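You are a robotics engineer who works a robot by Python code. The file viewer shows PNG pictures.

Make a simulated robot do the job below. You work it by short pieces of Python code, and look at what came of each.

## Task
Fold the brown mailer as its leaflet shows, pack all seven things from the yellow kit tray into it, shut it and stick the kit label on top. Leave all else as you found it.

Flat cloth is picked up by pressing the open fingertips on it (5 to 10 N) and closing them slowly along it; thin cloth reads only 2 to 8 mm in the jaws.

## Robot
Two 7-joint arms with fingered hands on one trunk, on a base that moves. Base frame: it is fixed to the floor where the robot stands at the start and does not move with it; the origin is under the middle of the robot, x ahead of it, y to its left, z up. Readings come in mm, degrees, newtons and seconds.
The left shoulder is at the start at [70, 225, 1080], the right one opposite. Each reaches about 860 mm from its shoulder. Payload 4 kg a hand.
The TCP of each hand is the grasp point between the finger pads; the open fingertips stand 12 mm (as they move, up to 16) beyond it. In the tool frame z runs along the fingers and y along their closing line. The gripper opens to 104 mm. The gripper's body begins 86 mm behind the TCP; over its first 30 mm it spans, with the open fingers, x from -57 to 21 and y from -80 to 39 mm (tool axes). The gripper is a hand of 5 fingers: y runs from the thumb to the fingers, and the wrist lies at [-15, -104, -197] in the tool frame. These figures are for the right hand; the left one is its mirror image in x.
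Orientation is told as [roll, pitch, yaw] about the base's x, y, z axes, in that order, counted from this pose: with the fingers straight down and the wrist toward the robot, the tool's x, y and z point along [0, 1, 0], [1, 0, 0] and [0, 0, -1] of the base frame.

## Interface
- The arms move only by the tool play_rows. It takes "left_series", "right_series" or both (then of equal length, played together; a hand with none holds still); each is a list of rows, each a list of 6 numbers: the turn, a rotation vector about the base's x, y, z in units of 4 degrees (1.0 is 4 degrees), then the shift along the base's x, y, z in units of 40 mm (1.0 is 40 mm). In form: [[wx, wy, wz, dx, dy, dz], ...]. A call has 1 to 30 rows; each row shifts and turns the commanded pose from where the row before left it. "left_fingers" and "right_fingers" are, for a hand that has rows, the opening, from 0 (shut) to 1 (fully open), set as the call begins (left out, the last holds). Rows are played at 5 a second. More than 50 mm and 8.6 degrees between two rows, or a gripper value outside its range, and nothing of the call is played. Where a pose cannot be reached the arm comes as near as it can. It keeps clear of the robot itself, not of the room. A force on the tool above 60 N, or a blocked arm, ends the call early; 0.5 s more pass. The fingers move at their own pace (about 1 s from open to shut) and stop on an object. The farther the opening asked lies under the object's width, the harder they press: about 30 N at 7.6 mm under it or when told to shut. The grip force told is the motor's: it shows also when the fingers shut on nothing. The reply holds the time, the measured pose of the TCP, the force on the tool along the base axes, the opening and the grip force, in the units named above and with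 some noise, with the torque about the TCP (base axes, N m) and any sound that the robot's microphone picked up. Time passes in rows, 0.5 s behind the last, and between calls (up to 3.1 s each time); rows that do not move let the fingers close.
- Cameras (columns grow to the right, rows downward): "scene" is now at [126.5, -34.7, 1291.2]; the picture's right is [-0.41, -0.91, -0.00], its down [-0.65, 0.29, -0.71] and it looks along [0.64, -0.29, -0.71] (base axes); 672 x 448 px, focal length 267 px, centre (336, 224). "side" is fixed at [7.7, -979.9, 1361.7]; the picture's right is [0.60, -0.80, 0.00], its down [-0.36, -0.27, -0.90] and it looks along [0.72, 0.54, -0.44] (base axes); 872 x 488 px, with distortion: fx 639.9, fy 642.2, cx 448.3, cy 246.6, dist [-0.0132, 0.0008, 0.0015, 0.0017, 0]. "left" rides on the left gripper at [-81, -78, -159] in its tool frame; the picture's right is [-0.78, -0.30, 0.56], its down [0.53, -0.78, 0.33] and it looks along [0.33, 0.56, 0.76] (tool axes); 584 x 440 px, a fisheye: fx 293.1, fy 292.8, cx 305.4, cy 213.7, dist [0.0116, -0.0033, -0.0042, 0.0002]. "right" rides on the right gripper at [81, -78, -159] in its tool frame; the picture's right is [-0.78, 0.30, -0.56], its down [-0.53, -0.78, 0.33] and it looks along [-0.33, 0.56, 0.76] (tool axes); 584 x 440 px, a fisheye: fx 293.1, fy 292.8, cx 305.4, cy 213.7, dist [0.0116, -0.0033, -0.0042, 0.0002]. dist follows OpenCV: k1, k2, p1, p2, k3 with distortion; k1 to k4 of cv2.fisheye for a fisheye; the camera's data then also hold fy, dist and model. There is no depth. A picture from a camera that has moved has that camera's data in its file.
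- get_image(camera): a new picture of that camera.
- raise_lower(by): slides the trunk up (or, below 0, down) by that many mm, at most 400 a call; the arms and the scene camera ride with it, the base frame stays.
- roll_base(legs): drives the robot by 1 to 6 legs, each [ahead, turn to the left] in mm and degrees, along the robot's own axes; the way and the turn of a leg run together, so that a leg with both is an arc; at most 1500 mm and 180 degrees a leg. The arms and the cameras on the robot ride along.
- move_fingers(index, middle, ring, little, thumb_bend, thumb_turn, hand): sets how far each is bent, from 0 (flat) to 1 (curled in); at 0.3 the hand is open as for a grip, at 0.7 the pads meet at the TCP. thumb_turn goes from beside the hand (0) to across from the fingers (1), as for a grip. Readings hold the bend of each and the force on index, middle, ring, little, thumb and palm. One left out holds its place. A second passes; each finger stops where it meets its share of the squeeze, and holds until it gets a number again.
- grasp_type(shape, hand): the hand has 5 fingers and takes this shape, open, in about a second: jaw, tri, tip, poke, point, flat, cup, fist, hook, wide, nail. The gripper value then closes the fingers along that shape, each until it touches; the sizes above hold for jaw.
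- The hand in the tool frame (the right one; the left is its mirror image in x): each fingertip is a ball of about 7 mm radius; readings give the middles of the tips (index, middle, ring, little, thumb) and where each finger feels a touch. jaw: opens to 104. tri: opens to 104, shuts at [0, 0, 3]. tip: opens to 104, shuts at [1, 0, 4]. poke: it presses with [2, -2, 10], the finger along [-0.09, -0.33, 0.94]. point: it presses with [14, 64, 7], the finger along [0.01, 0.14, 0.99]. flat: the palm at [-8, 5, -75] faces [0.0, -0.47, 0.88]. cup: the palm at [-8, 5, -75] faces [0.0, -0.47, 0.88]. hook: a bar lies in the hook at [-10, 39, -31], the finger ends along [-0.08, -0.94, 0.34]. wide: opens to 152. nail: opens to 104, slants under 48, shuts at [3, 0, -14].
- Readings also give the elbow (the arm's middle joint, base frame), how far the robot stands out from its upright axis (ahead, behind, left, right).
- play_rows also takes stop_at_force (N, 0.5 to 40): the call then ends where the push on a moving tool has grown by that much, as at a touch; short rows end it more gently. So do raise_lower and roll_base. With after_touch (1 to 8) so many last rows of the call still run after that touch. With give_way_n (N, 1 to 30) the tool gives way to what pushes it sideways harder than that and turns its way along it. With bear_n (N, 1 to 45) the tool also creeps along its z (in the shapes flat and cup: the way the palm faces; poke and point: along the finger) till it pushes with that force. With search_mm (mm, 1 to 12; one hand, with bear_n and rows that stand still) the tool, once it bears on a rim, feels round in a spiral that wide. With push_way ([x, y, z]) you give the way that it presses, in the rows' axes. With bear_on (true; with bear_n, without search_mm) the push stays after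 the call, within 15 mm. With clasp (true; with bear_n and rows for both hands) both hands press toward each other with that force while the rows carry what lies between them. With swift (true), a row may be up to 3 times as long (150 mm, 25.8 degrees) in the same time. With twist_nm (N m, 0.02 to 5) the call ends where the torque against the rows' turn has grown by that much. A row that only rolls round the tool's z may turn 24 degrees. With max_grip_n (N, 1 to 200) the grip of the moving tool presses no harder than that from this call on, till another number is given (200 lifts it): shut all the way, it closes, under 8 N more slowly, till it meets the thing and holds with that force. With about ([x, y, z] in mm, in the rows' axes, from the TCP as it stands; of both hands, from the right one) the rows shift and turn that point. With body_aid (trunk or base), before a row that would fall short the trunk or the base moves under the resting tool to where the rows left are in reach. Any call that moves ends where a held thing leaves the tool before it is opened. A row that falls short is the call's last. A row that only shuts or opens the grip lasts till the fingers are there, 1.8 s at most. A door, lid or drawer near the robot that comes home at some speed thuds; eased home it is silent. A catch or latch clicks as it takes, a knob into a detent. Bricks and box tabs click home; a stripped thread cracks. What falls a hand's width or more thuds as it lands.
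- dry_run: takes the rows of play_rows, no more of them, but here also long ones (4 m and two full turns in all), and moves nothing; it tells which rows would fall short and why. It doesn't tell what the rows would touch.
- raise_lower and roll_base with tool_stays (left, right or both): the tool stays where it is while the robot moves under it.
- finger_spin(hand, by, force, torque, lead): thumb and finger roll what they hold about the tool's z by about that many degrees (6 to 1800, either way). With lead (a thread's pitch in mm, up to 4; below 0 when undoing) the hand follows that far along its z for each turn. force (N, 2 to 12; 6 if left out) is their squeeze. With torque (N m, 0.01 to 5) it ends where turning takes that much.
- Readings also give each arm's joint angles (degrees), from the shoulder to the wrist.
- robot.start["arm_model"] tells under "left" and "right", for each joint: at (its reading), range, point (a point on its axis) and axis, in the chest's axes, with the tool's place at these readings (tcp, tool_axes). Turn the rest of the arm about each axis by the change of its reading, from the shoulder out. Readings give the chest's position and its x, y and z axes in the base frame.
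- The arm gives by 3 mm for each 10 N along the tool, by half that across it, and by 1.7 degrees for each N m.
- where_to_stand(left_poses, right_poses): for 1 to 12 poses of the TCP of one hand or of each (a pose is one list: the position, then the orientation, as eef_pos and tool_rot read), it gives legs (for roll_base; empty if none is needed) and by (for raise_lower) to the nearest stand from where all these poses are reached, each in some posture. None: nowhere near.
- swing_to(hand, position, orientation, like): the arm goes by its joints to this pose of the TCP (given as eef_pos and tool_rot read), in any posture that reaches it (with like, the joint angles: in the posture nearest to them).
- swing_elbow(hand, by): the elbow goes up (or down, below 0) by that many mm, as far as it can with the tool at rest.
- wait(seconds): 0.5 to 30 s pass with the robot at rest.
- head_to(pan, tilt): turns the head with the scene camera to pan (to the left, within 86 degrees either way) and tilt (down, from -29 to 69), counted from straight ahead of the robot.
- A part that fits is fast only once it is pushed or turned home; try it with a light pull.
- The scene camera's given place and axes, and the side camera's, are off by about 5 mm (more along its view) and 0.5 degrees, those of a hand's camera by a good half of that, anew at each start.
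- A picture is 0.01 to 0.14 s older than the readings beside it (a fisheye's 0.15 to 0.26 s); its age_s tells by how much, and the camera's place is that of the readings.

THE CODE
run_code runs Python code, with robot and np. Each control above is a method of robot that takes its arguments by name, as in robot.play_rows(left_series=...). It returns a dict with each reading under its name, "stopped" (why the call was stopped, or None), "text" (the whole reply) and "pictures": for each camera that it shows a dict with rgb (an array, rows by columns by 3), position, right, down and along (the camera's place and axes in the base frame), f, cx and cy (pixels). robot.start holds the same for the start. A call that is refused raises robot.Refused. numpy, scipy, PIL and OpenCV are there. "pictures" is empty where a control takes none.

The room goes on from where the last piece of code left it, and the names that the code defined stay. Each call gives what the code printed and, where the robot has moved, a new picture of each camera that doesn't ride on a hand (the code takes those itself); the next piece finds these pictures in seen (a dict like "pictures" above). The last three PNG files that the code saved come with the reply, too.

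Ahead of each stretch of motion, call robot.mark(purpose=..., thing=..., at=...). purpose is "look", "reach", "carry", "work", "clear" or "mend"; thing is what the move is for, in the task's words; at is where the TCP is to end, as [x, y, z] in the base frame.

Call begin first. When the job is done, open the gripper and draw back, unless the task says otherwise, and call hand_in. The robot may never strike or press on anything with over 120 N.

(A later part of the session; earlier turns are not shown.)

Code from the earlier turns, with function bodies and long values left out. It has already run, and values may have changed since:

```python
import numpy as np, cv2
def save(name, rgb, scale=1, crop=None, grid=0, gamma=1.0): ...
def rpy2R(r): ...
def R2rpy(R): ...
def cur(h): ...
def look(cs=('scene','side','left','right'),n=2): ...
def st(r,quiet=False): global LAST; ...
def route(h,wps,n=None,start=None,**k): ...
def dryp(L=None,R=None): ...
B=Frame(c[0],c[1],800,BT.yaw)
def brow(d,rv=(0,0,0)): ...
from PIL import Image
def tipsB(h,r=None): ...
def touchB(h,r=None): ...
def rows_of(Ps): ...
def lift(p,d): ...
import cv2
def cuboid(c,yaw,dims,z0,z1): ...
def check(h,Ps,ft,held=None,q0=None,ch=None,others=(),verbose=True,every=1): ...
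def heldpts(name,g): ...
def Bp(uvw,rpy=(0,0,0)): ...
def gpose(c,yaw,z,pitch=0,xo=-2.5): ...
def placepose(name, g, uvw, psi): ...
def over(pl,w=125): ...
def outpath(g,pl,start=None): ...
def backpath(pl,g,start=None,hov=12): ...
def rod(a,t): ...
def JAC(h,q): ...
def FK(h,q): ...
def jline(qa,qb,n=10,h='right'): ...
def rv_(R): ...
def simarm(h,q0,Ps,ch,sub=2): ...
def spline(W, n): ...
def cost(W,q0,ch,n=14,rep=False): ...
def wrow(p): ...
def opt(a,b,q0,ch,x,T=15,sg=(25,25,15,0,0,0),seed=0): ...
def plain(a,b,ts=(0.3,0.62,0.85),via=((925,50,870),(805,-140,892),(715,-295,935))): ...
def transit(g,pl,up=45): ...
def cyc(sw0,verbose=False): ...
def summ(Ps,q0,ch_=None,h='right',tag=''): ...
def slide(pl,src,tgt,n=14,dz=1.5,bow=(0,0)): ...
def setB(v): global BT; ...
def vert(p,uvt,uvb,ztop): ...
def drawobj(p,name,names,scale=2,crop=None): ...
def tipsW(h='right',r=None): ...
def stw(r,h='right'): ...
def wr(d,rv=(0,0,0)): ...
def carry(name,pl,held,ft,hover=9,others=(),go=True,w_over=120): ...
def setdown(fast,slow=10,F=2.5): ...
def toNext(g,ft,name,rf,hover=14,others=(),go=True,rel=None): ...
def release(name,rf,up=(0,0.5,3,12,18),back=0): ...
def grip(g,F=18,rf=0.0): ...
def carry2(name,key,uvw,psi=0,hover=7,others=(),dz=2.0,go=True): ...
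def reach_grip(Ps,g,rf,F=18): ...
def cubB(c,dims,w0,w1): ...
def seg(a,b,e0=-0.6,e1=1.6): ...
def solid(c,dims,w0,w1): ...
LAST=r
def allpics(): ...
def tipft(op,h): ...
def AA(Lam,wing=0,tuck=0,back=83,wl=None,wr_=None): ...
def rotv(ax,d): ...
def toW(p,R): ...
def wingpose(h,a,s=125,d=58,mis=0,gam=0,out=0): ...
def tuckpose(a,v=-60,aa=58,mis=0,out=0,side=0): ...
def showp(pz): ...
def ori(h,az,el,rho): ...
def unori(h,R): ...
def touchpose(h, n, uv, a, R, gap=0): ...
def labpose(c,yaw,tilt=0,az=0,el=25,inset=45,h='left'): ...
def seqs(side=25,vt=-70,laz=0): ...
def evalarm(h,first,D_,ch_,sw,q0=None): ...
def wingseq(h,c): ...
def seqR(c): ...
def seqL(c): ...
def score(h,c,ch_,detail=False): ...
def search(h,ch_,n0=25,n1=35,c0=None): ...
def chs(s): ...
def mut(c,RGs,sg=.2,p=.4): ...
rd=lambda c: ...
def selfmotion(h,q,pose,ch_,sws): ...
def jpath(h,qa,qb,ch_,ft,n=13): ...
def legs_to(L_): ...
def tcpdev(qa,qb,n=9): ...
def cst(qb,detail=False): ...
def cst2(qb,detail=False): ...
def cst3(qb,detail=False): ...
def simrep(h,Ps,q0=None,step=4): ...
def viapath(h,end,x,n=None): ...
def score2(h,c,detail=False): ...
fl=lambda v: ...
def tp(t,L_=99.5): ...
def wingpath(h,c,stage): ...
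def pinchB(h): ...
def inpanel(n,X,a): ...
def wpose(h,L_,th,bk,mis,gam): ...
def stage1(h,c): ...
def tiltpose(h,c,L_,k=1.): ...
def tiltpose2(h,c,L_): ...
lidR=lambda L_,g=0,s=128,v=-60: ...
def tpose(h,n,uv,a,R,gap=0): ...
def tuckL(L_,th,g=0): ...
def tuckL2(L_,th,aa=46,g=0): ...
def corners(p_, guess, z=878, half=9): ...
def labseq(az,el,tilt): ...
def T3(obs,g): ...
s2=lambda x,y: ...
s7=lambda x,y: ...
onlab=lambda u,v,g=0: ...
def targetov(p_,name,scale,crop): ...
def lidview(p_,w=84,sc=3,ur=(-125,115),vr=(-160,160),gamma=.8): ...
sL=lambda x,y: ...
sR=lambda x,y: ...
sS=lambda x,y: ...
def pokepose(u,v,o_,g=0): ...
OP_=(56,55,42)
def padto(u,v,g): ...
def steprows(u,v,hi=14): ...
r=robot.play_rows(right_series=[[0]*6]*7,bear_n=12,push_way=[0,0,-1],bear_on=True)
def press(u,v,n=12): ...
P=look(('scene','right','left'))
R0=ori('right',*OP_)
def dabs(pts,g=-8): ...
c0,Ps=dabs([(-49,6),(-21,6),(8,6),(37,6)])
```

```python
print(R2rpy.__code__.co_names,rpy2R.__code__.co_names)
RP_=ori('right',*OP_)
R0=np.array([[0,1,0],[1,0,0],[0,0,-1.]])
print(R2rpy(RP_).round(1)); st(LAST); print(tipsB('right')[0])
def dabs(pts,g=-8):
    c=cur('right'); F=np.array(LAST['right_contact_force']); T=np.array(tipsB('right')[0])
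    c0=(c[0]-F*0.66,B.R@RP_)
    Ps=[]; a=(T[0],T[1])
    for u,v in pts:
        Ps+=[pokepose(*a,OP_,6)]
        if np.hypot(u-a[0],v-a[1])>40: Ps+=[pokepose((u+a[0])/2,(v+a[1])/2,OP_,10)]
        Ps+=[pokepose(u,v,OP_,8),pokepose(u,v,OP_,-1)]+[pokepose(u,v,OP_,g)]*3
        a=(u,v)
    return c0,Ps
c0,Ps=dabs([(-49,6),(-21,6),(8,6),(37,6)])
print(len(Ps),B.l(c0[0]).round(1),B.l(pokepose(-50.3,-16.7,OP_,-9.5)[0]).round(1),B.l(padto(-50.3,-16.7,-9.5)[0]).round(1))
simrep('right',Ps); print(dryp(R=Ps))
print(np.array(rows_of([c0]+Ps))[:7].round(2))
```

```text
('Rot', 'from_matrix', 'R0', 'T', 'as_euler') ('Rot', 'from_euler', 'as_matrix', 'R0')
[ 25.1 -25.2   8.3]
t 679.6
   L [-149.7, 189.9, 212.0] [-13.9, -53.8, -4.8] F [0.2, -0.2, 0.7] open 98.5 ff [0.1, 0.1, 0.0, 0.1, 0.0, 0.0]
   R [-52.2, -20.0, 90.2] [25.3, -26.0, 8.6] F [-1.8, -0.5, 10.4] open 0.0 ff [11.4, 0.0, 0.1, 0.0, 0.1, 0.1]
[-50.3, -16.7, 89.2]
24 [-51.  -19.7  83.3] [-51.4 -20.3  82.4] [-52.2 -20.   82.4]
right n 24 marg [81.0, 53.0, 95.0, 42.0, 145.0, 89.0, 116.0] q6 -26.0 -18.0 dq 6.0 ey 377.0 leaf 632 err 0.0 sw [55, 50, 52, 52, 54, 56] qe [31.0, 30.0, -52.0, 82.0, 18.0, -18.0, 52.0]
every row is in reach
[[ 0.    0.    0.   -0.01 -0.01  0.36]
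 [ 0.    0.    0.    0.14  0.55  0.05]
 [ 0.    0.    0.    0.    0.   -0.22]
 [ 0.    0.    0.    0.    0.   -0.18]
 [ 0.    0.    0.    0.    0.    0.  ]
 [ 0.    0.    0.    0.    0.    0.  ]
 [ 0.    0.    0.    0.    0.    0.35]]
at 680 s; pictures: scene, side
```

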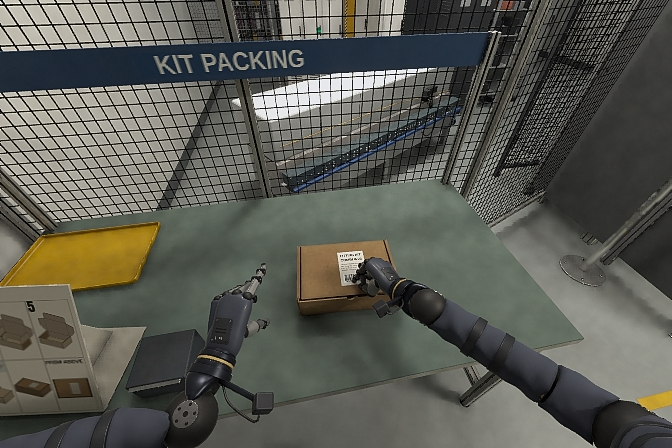

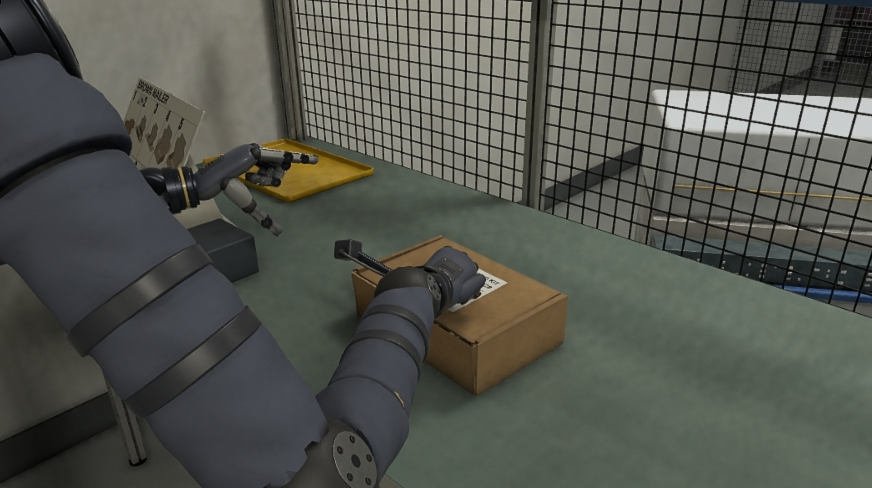

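```python
robot.mark(purpose='work',thing='kit label',at=Ps[-1][0].round().tolist())
r=robot.play_rows(right_series=rows_of([c0]+Ps)); st(r)
print(tipsB('right')[0],touchB('right'))
P=look(('scene','right','left'))
Image.fromarray(lidview(P['scene'])).save('a.png'); save('c.png',P['right']['rgb'],2); save('b.png',P['left']['rgb'],2)
```

```text
t 684.7
   L [-150.8, 190.4, 213.1] [-13.9, -53.8, -4.8] F [0.3, 0.7, -0.2] open 98.5 ff [0.0, 0.0, 0.0, 0.0, 0.0, 0.1]
   R [34.3, 0.7, 92.5] [25.4, -26.0, 8.6] F [-3.6, -0.6, 13.4] open 0.0 ff [13.0, 0.0, 0.0, 0.1, 0.0, 0.1]
[35.2, 4.1, 91.2] [[40.1, 2.9, 85.1], None, None, None, None]
at 685 s; pictures: scene, side, a.png, c.png, b.png
```

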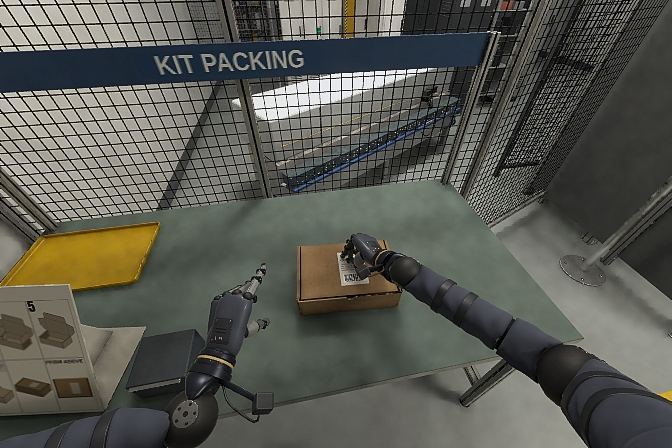

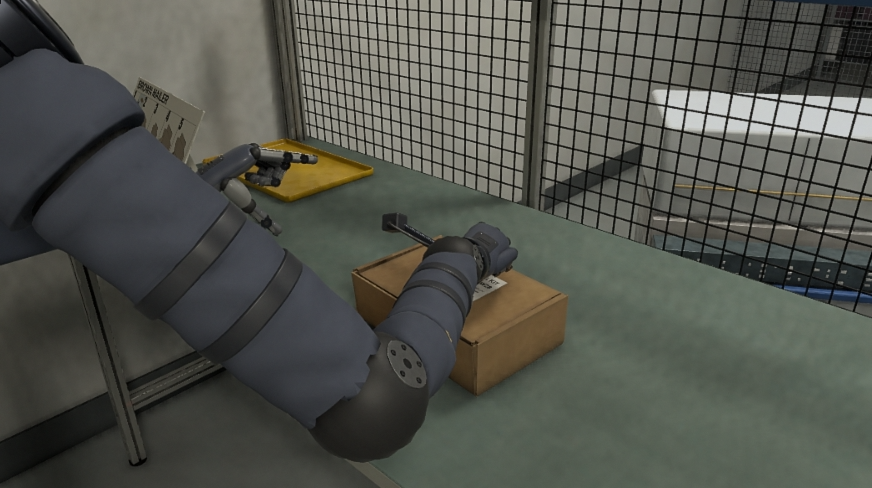

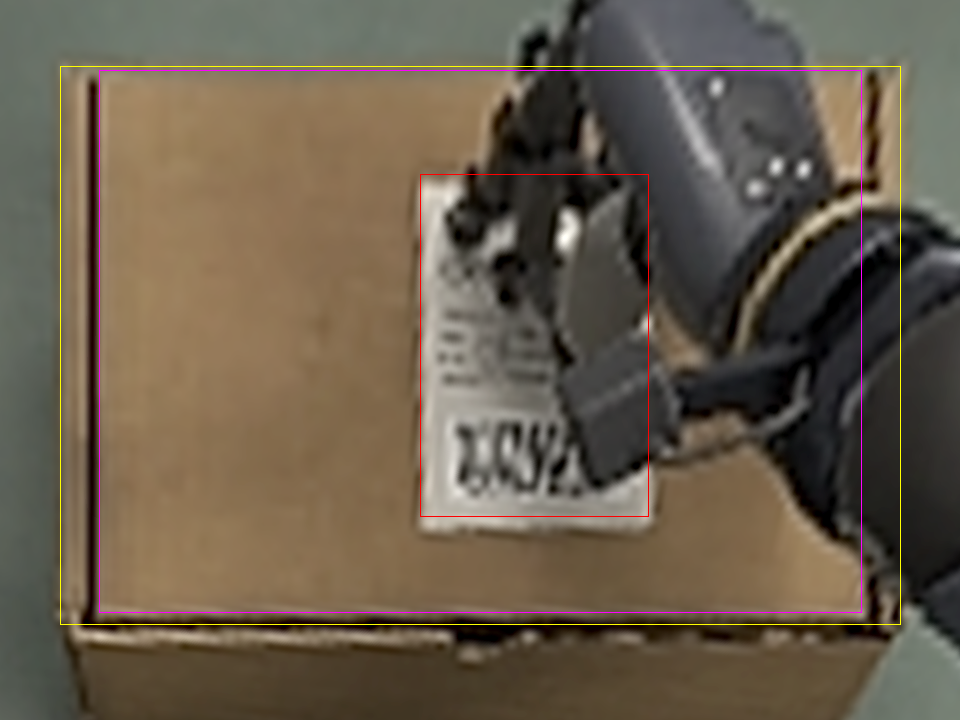

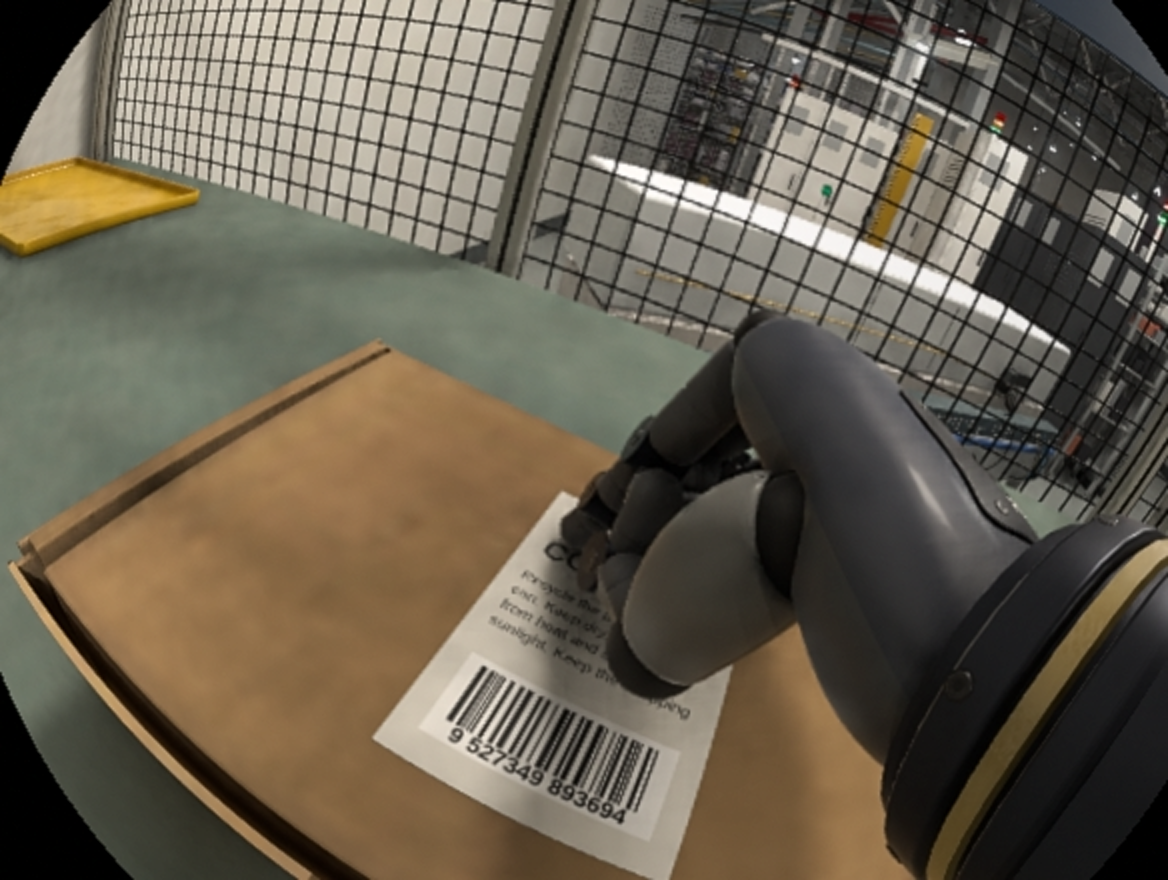

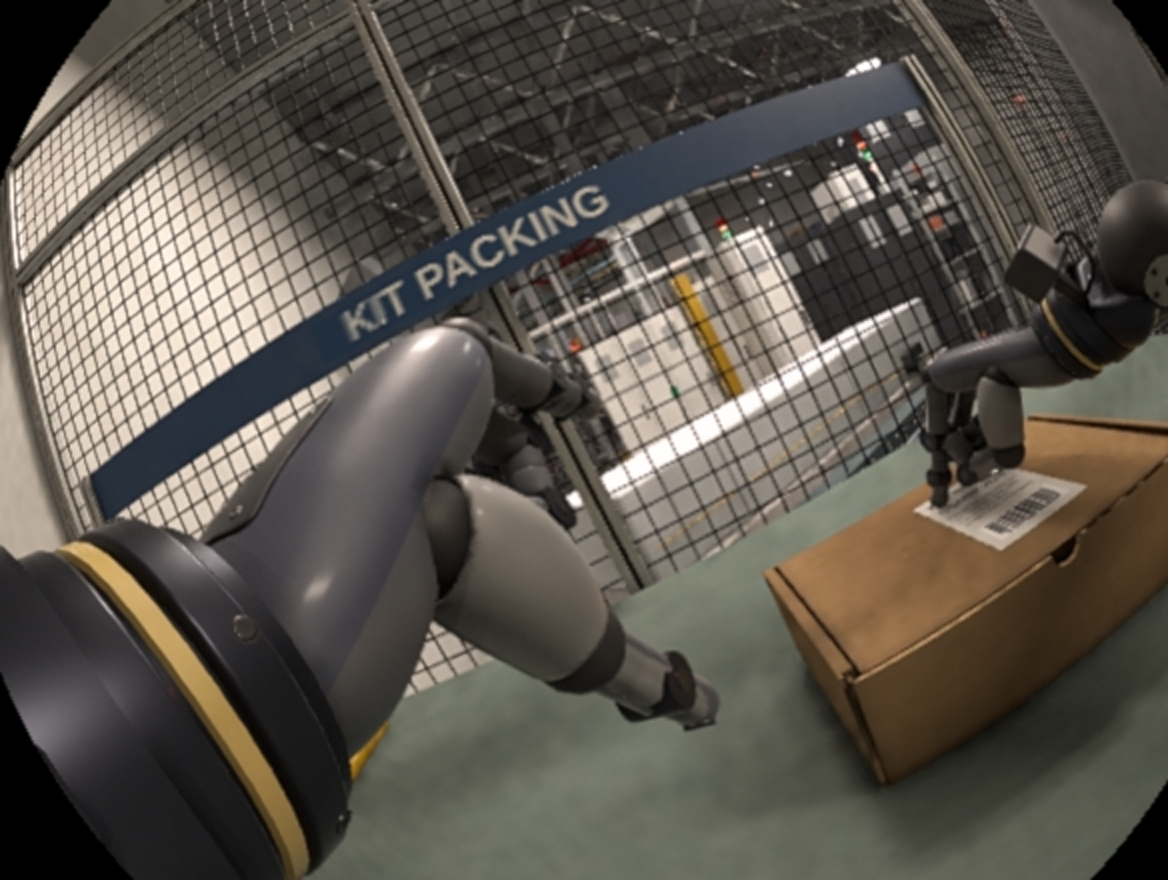

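```python
c0,Ps=dabs([(38,-42),(9,-42),(-20,-42),(-48,-42)])
robot.mark(purpose='work',thing='kit label',at=Ps[-1][0].round().tolist())
r=robot.play_rows(right_series=rows_of([c0]+Ps)); st(r)
print(tipsB('right')[0],touchB('right'))
P=look(('scene','right','left'))
Image.fromarray(lidview(P['scene'])).save('a.png'); save('c.png',P['right']['rgb'],2); save('b.png',P['left']['rgb'],2)
```

```text
t 690.1
   L [-149.6, 190.2, 212.7] [-13.9, -53.8, -4.8] F [0.2, -0.2, 0.1] open 98.5 ff [0.1, 0.1, 0.0, 0.0, 0.1, 0.1]
   R [-50.1, -45.0, 92.1] [25.1, -25.8, 8.5] F [-2.2, -1.2, 11.8] open 0.0 ff [10.9, 0.0, 0.0, 0.0, 0.0, 0.0]
[-50.9, -42.3, 90.0] [[-44.2, -42.9, 84.7], None, None, None, None]
at 690 s; pictures: scene, side, a.png, c.png, b.png
```

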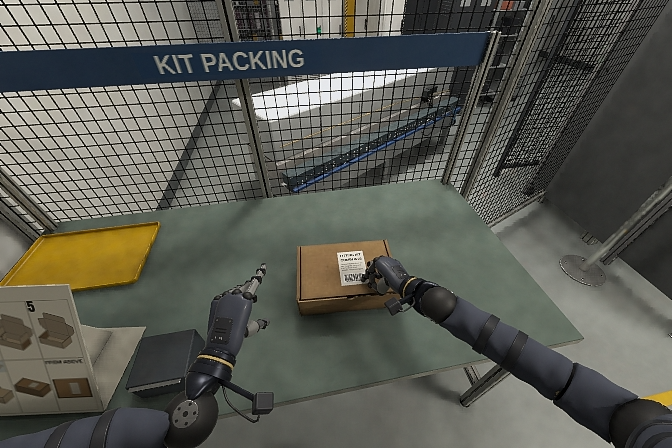

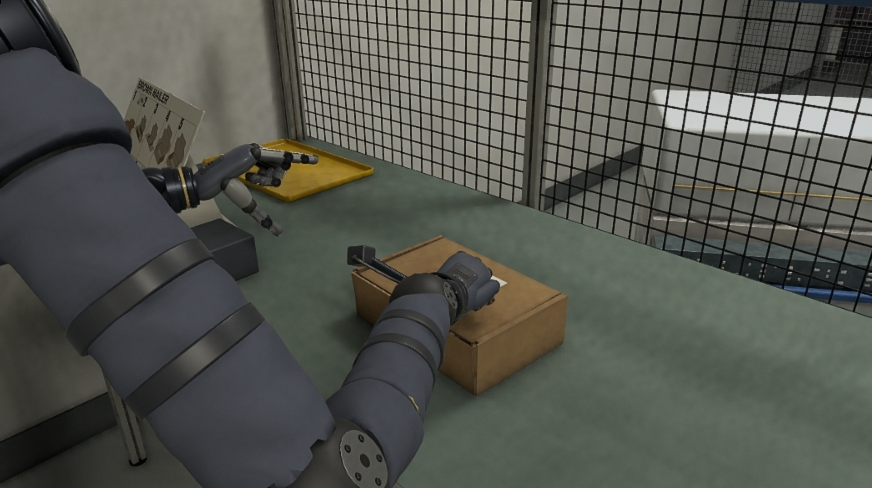

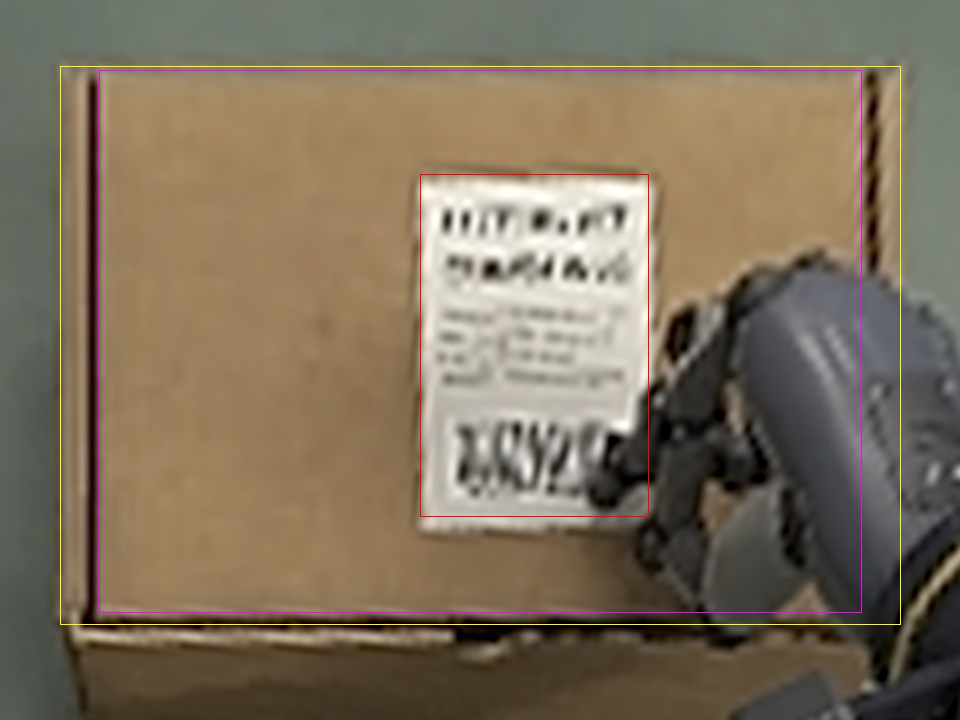

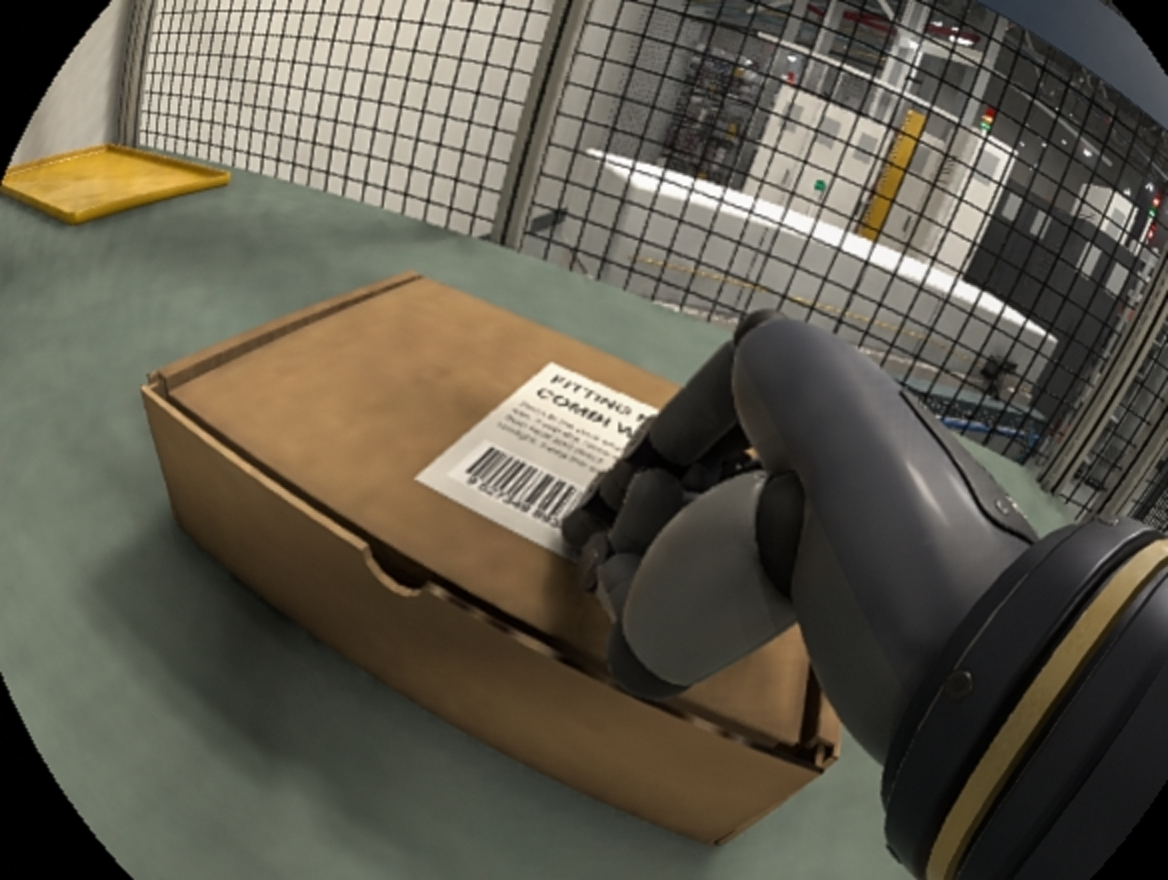

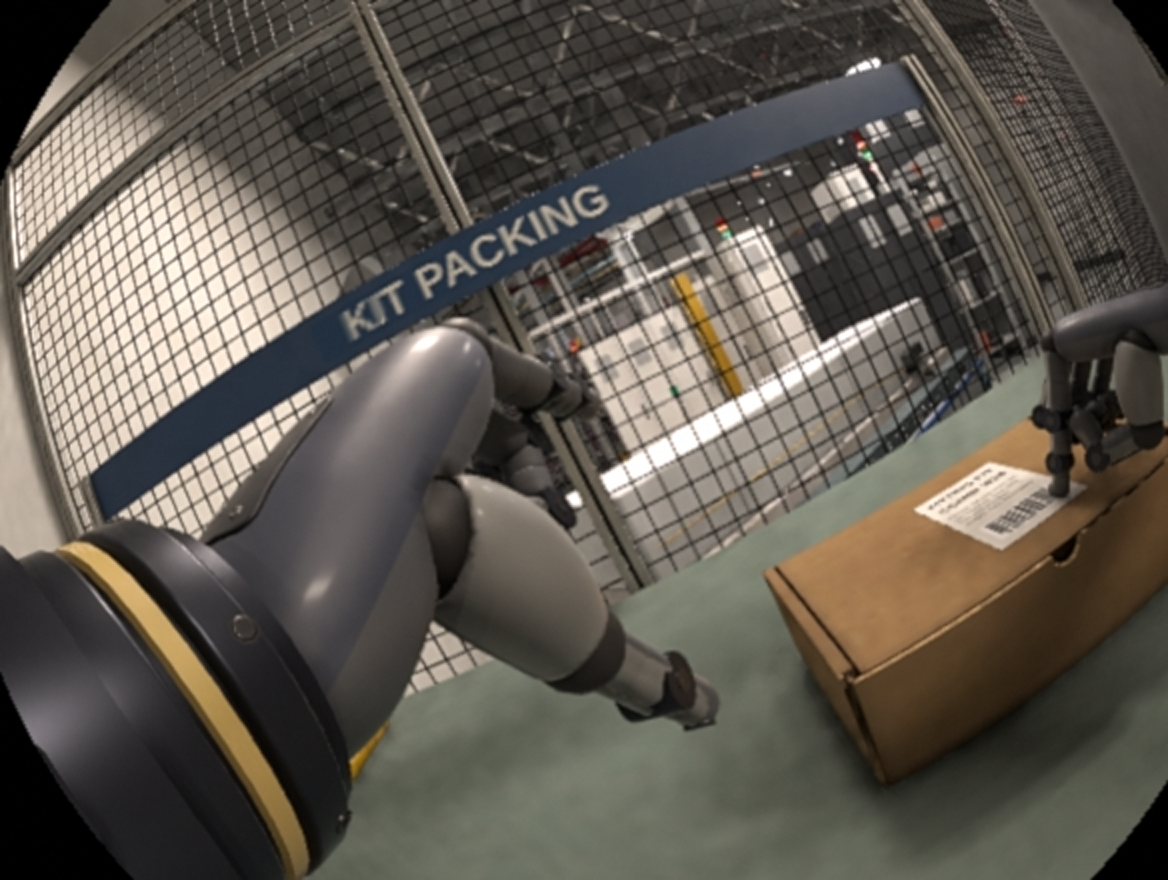

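```python
c=cur('right'); F=np.array(LAST['right_contact_force']); c0=(c[0]-F*0.66,B.R@RP_)
RE=toW(np.array((-150,-170,215.)),ori('right',42,45,30))
Rs=route('right',[lift(c0,(0,0,40)),RE],n=8,start=c0)
simrep('right',Rs); t_=dryp(R=Rs); print(t_)
assert 'every row is in reach' in t_
robot.mark(purpose='clear',thing='kit label',at=RE[0].round().tolist())
r=robot.play_rows(right_series=rows_of([c0]+Rs)); st(r)
r=robot.grasp_type(shape='jaw',hand='right'); st(r)
P=look()
Image.fromarray(np.hstack([lidview(P['scene']),lidview(P['side'])])).save('a.png'); save('c.png',P['right']['rgb'],2); save('b.png',P['left']['rgb'],2)
```

```text
right n 8 marg [35.0, 64.0, 103.0, 16.0, 149.0, 91.0, 105.0] q6 -24.0 -8.0 dq 11.0 ey 435.0 leaf 682 err 0.0 sw [60, 69] qe [-31.0, 56.0, 3.0, 128.0, 2.0, -8.0, 67.0]
every row is in reach
t 692.2
   L [-148.1, 189.3, 212.3] [-13.9, -53.7, -4.8] F [-0.2, 0.3, -0.5] open 98.5 ff [0.0, 0.0, 0.0, 0.0, 0.1, 0.1]
   R [-151.6, -173.6, 217.1] [26.8, -37.5, 3.0] F [0.6, -1.4, -0.2] open 0.0 ff [0.0, 0.0, 0.1, 0.1, 0.0, 0.0]
t 693.1
   L [-148.1, 189.3, 212.2] [-13.9, -53.7, -4.8] F [0.1, 0.6, 0.6] open 98.5 ff [0.1, 0.0, 0.0, 0.0, 0.0, 0.0]
   R [-151.4, -173.4, 216.8] [26.8, -37.5, 3.0] F [-0.2, 0.6, 0.7] open 94.5 ff [0.0, 0.0, 0.1, 0.0, 0.0, 0.1]
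at 696 s; pictures: scene, side, a.png, c.png, b.png
```

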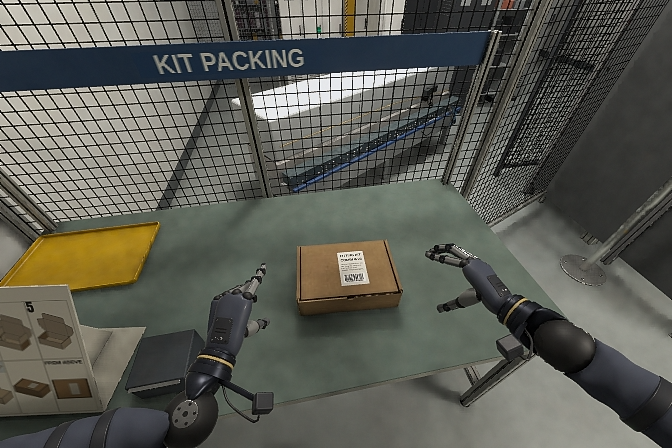

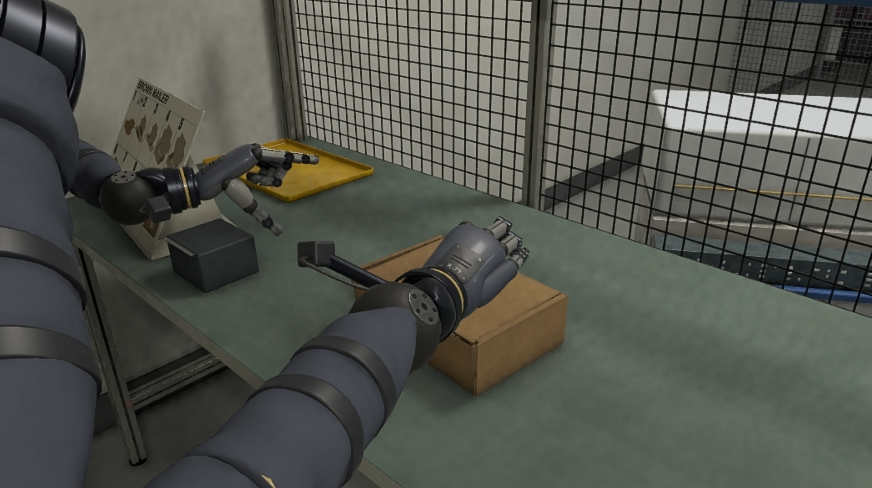

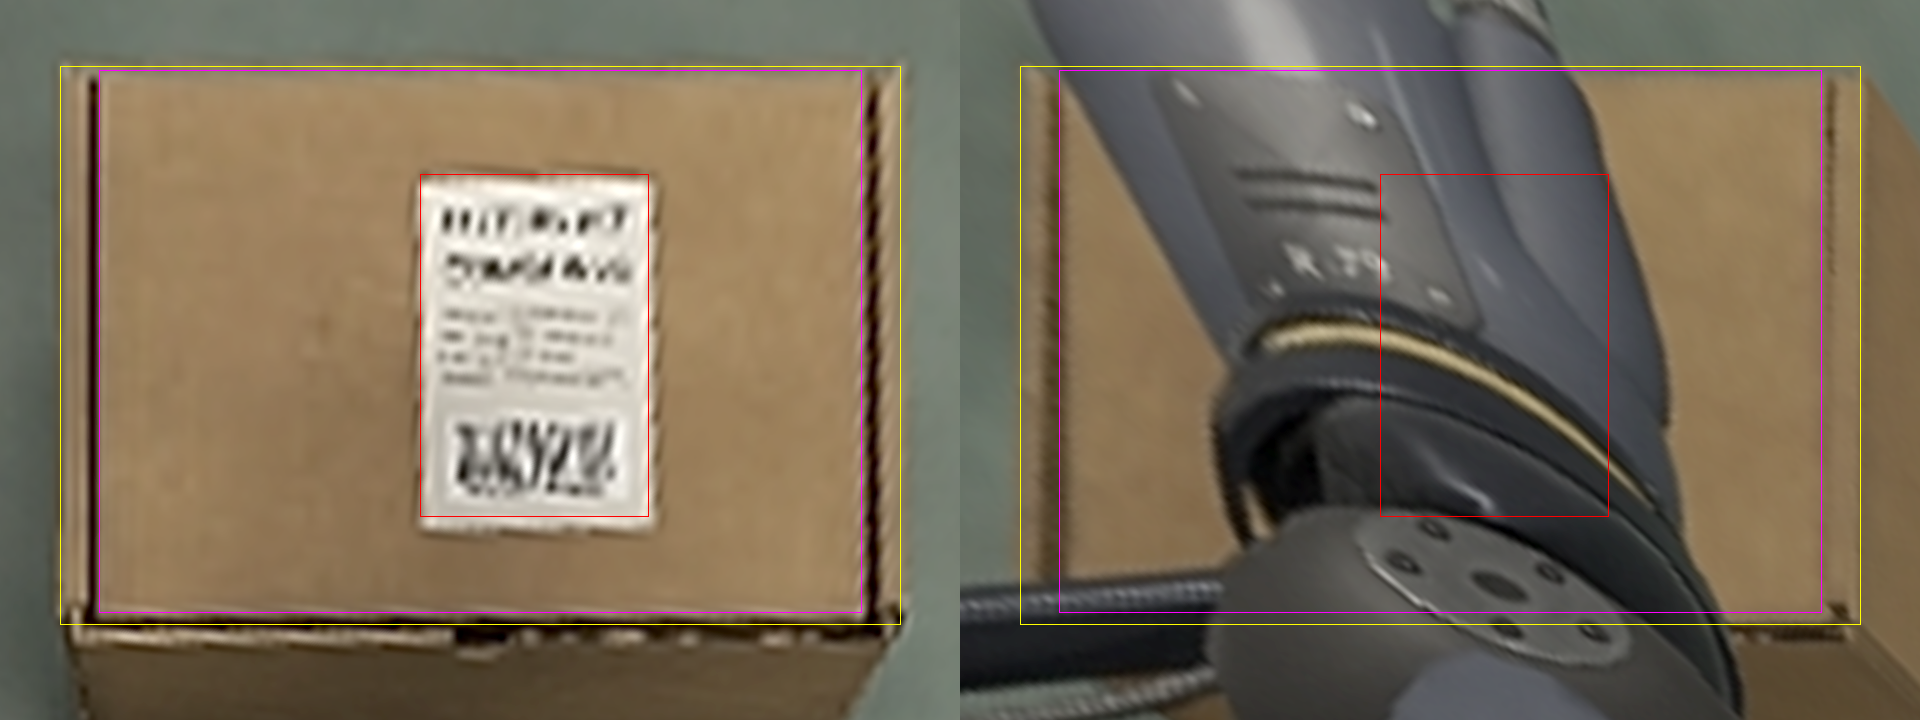

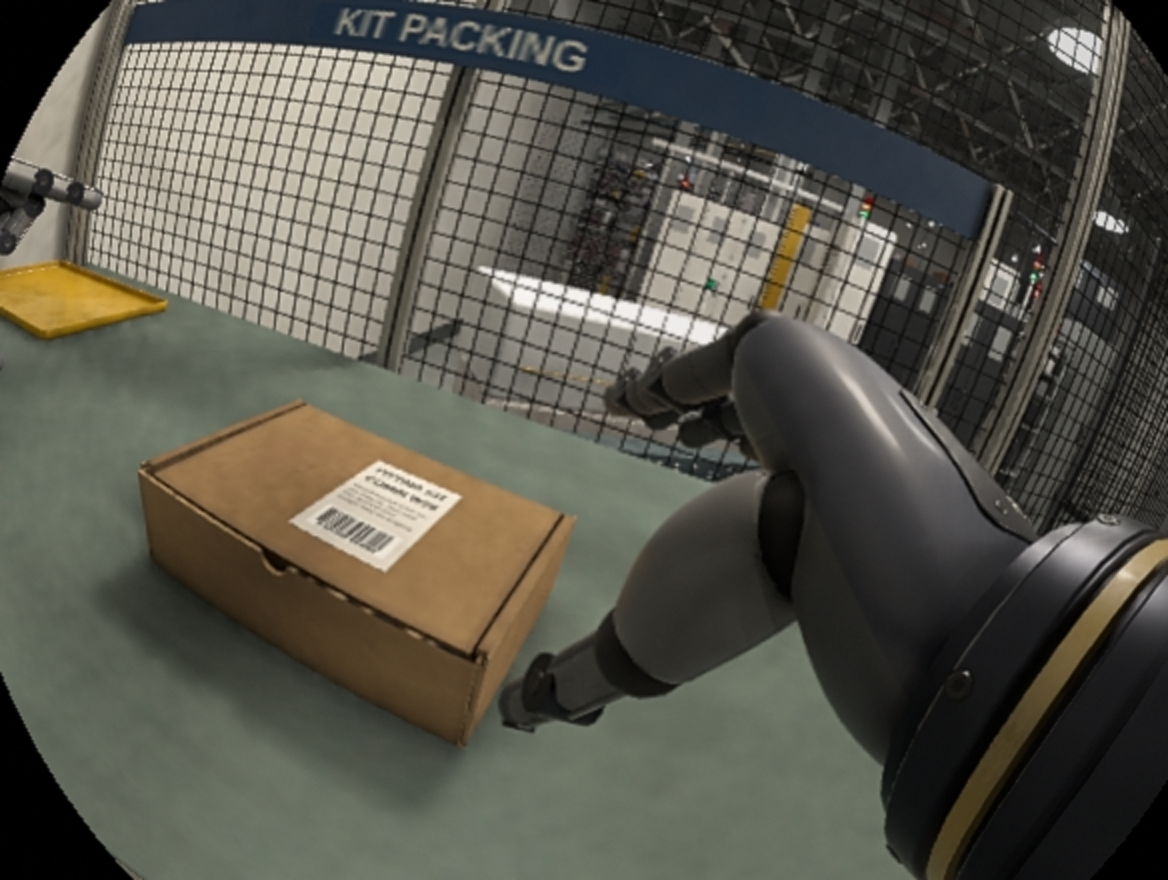

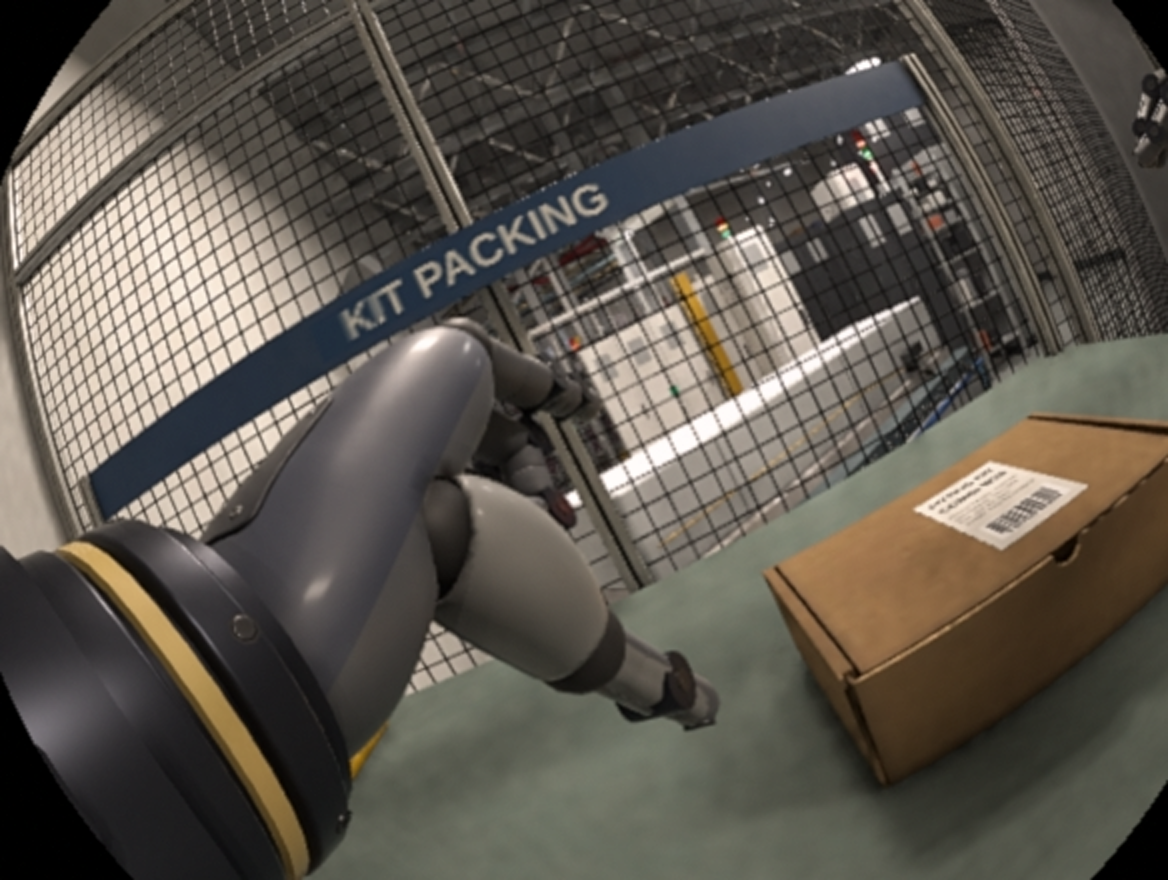

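```python
P=look(n=4)
def crop(im,x0,y0,x1,y1,s): return cv2.resize((255*(im[y0:y1,x0:x1]/255.)**.8).astype(np.uint8),None,fx=s,fy=s,interpolation=cv2.INTER_CUBIC)
Image.fromarray(np.hstack([crop(P['side']['rgb'],420,270,580,400,6),crop(P['right']['rgb'],170,245,300,375,6)])).save('a.png')
s0=robot.start['pictures']['side']['rgb']
Image.fromarray(np.vstack([s0,P['side']['rgb']])).save('b.png')
Image.fromarray(np.hstack([crop(P['left']['rgb'],370,265,500,400,6),crop(P['right']['rgb'],50,195,180,330,6)])).save('c.png')
```

```text
at 702 s; pictures: a.png, b.png, c.png
```

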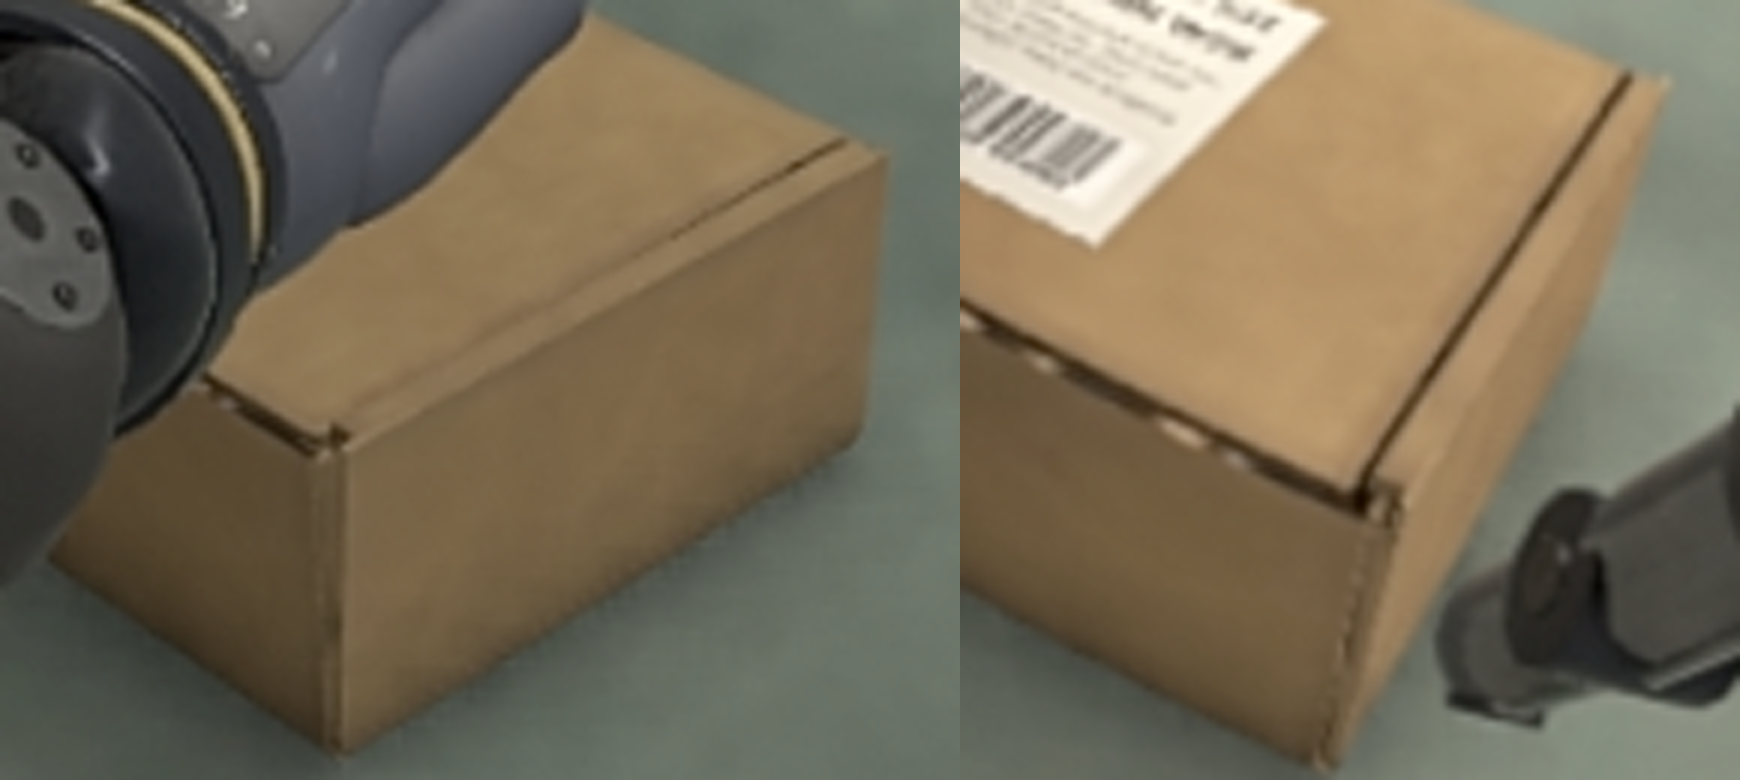

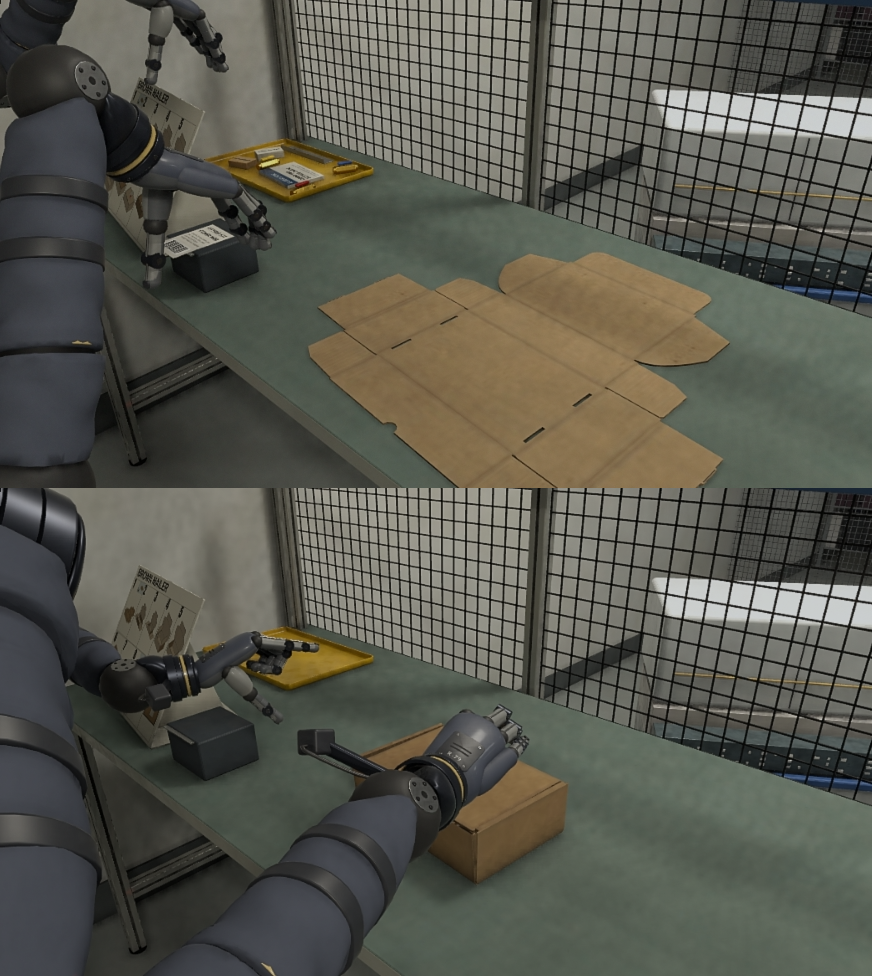

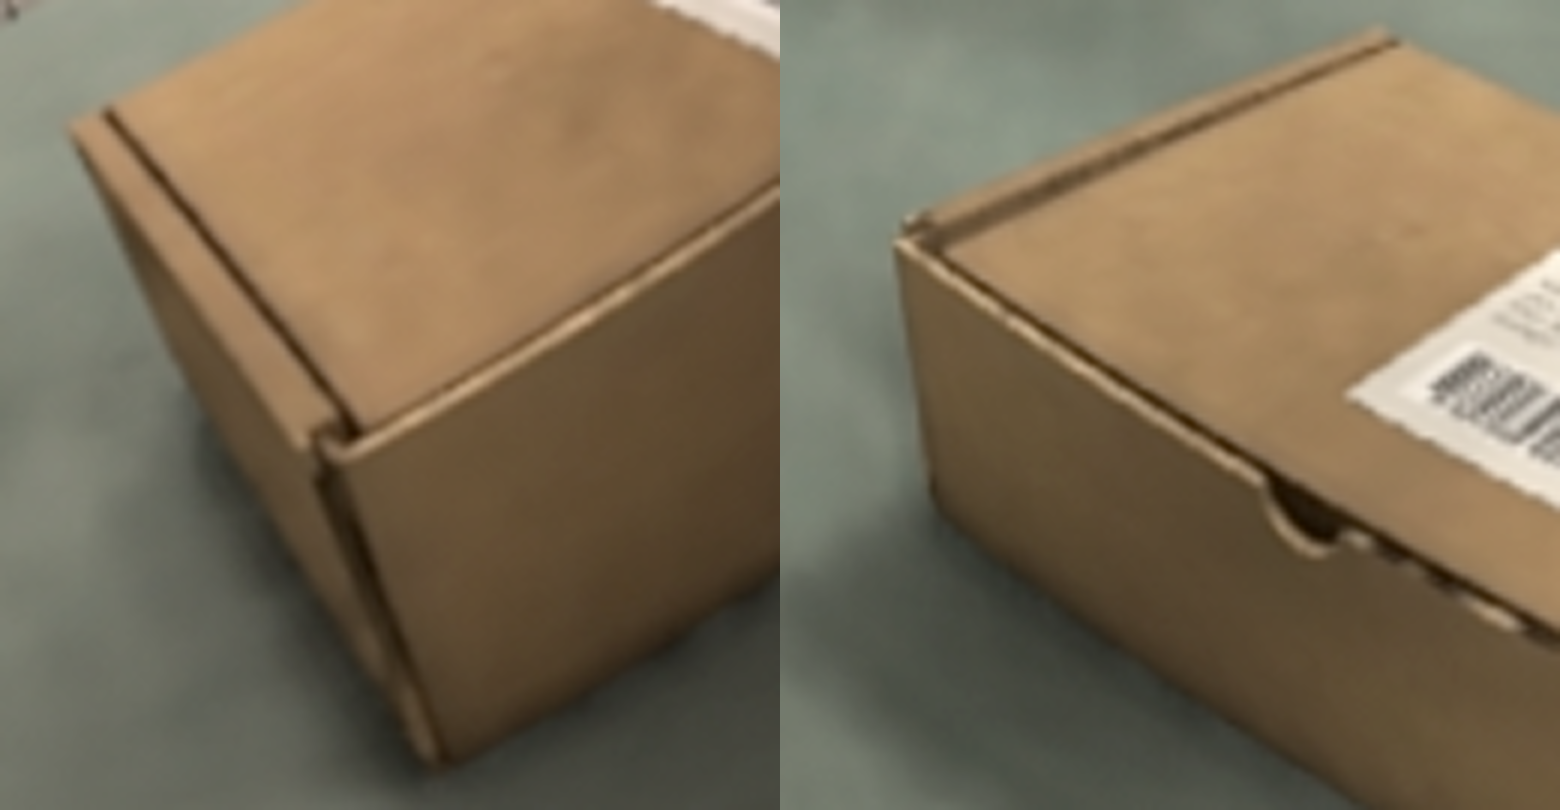

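```python
def px(x,y,x0,y0,s=6): return (x0+(x+.5)/s-.5,y0+(y+.5)/s-.5)
def tri(obs,g):
    r_=T3(obs,B.w(np.array(g,float))); return B.l(r_.x).round(1),np.abs(r_.fun).max().round(1)
tR=tri([(P['side'],px(318,455,420,270),1),(P['right'],px(425,522,170,245),1)],(-99,-138,84))
bR=tri([(P['side'],px(335,755,420,270),1),(P['right'],px(360,768,170,245),1)],(-93,-138,0))
tL=tri([(P['left'],px(338,458,370,265),1),(P['right'],px(895-780,243,50,195),1)],(-99,138,84))
bL=tri([(P['left'],px(443,770,370,265),1),(P['right'],px(935-780,505,50,195),1)],(-93,138,0))
print(tR,bR,tL,bL)
for t,b in((tR,bR),(tL,bL)): print('lean',np.degrees(np.arctan2(b[0][0]-t[0][0],t[0][2]-b[0][2])).round(1))
for nm,l,r_,g in [('far-left',(915,511),(379,460),(57,20,85)),('far-right',(989,463),(462,496),(57,-56,85)),('near-right',(1087,487),(386,571),(-57,-56,84)),('near-left',(1002,550),(289,520),(-57,20,84))]:
    print(nm,tri([(P['left'],px(*l,0,0,2),1),(P['right'],px(*r_,0,0,2),1)],g))
print(tipsB('left'),tipsB('right'))
```

```text
(array([ -98. , -137.2,   85. ]), np.float64(0.7)) (array([ -89. , -135.1,   -2.2]), np.float64(0.3)) (array([-99.1, 134. ,  84.8]), np.float64(0.6)) (array([-93.4, 135.9,   4.6]), np.float64(1.4))
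lean 5.9
lean 4.1
far-left (array([51.5, 19.2, 85.4]), np.float64(2.1))
far-right (array([ 53.8, -55.8,  85.1]), np.float64(1.5))
near-right (array([-58.7, -56.6,  81.7]), np.float64(1.2))
near-left (array([-60.9,  18.9,  83.2]), np.float64(1.6))
[[-112.7, 186.0, 257.8], [-183.8, 211.5, 235.3], [-187.7, 230.6, 235.5], [-190.2, 244.1, 236.6], [-181.5, 191.3, 163.2]] [[-109.1, -165.5, 247.8], [-105.1, -179.4, 241.7], [-98.2, -194.8, 239.6], [-106.9, -216.7, 241.3], [-193.6, -173.4, 182.0]]
at 702 s; pictures: none, as the robot has not moved
```

Request:
hand_in()

```text
Handed in.
```

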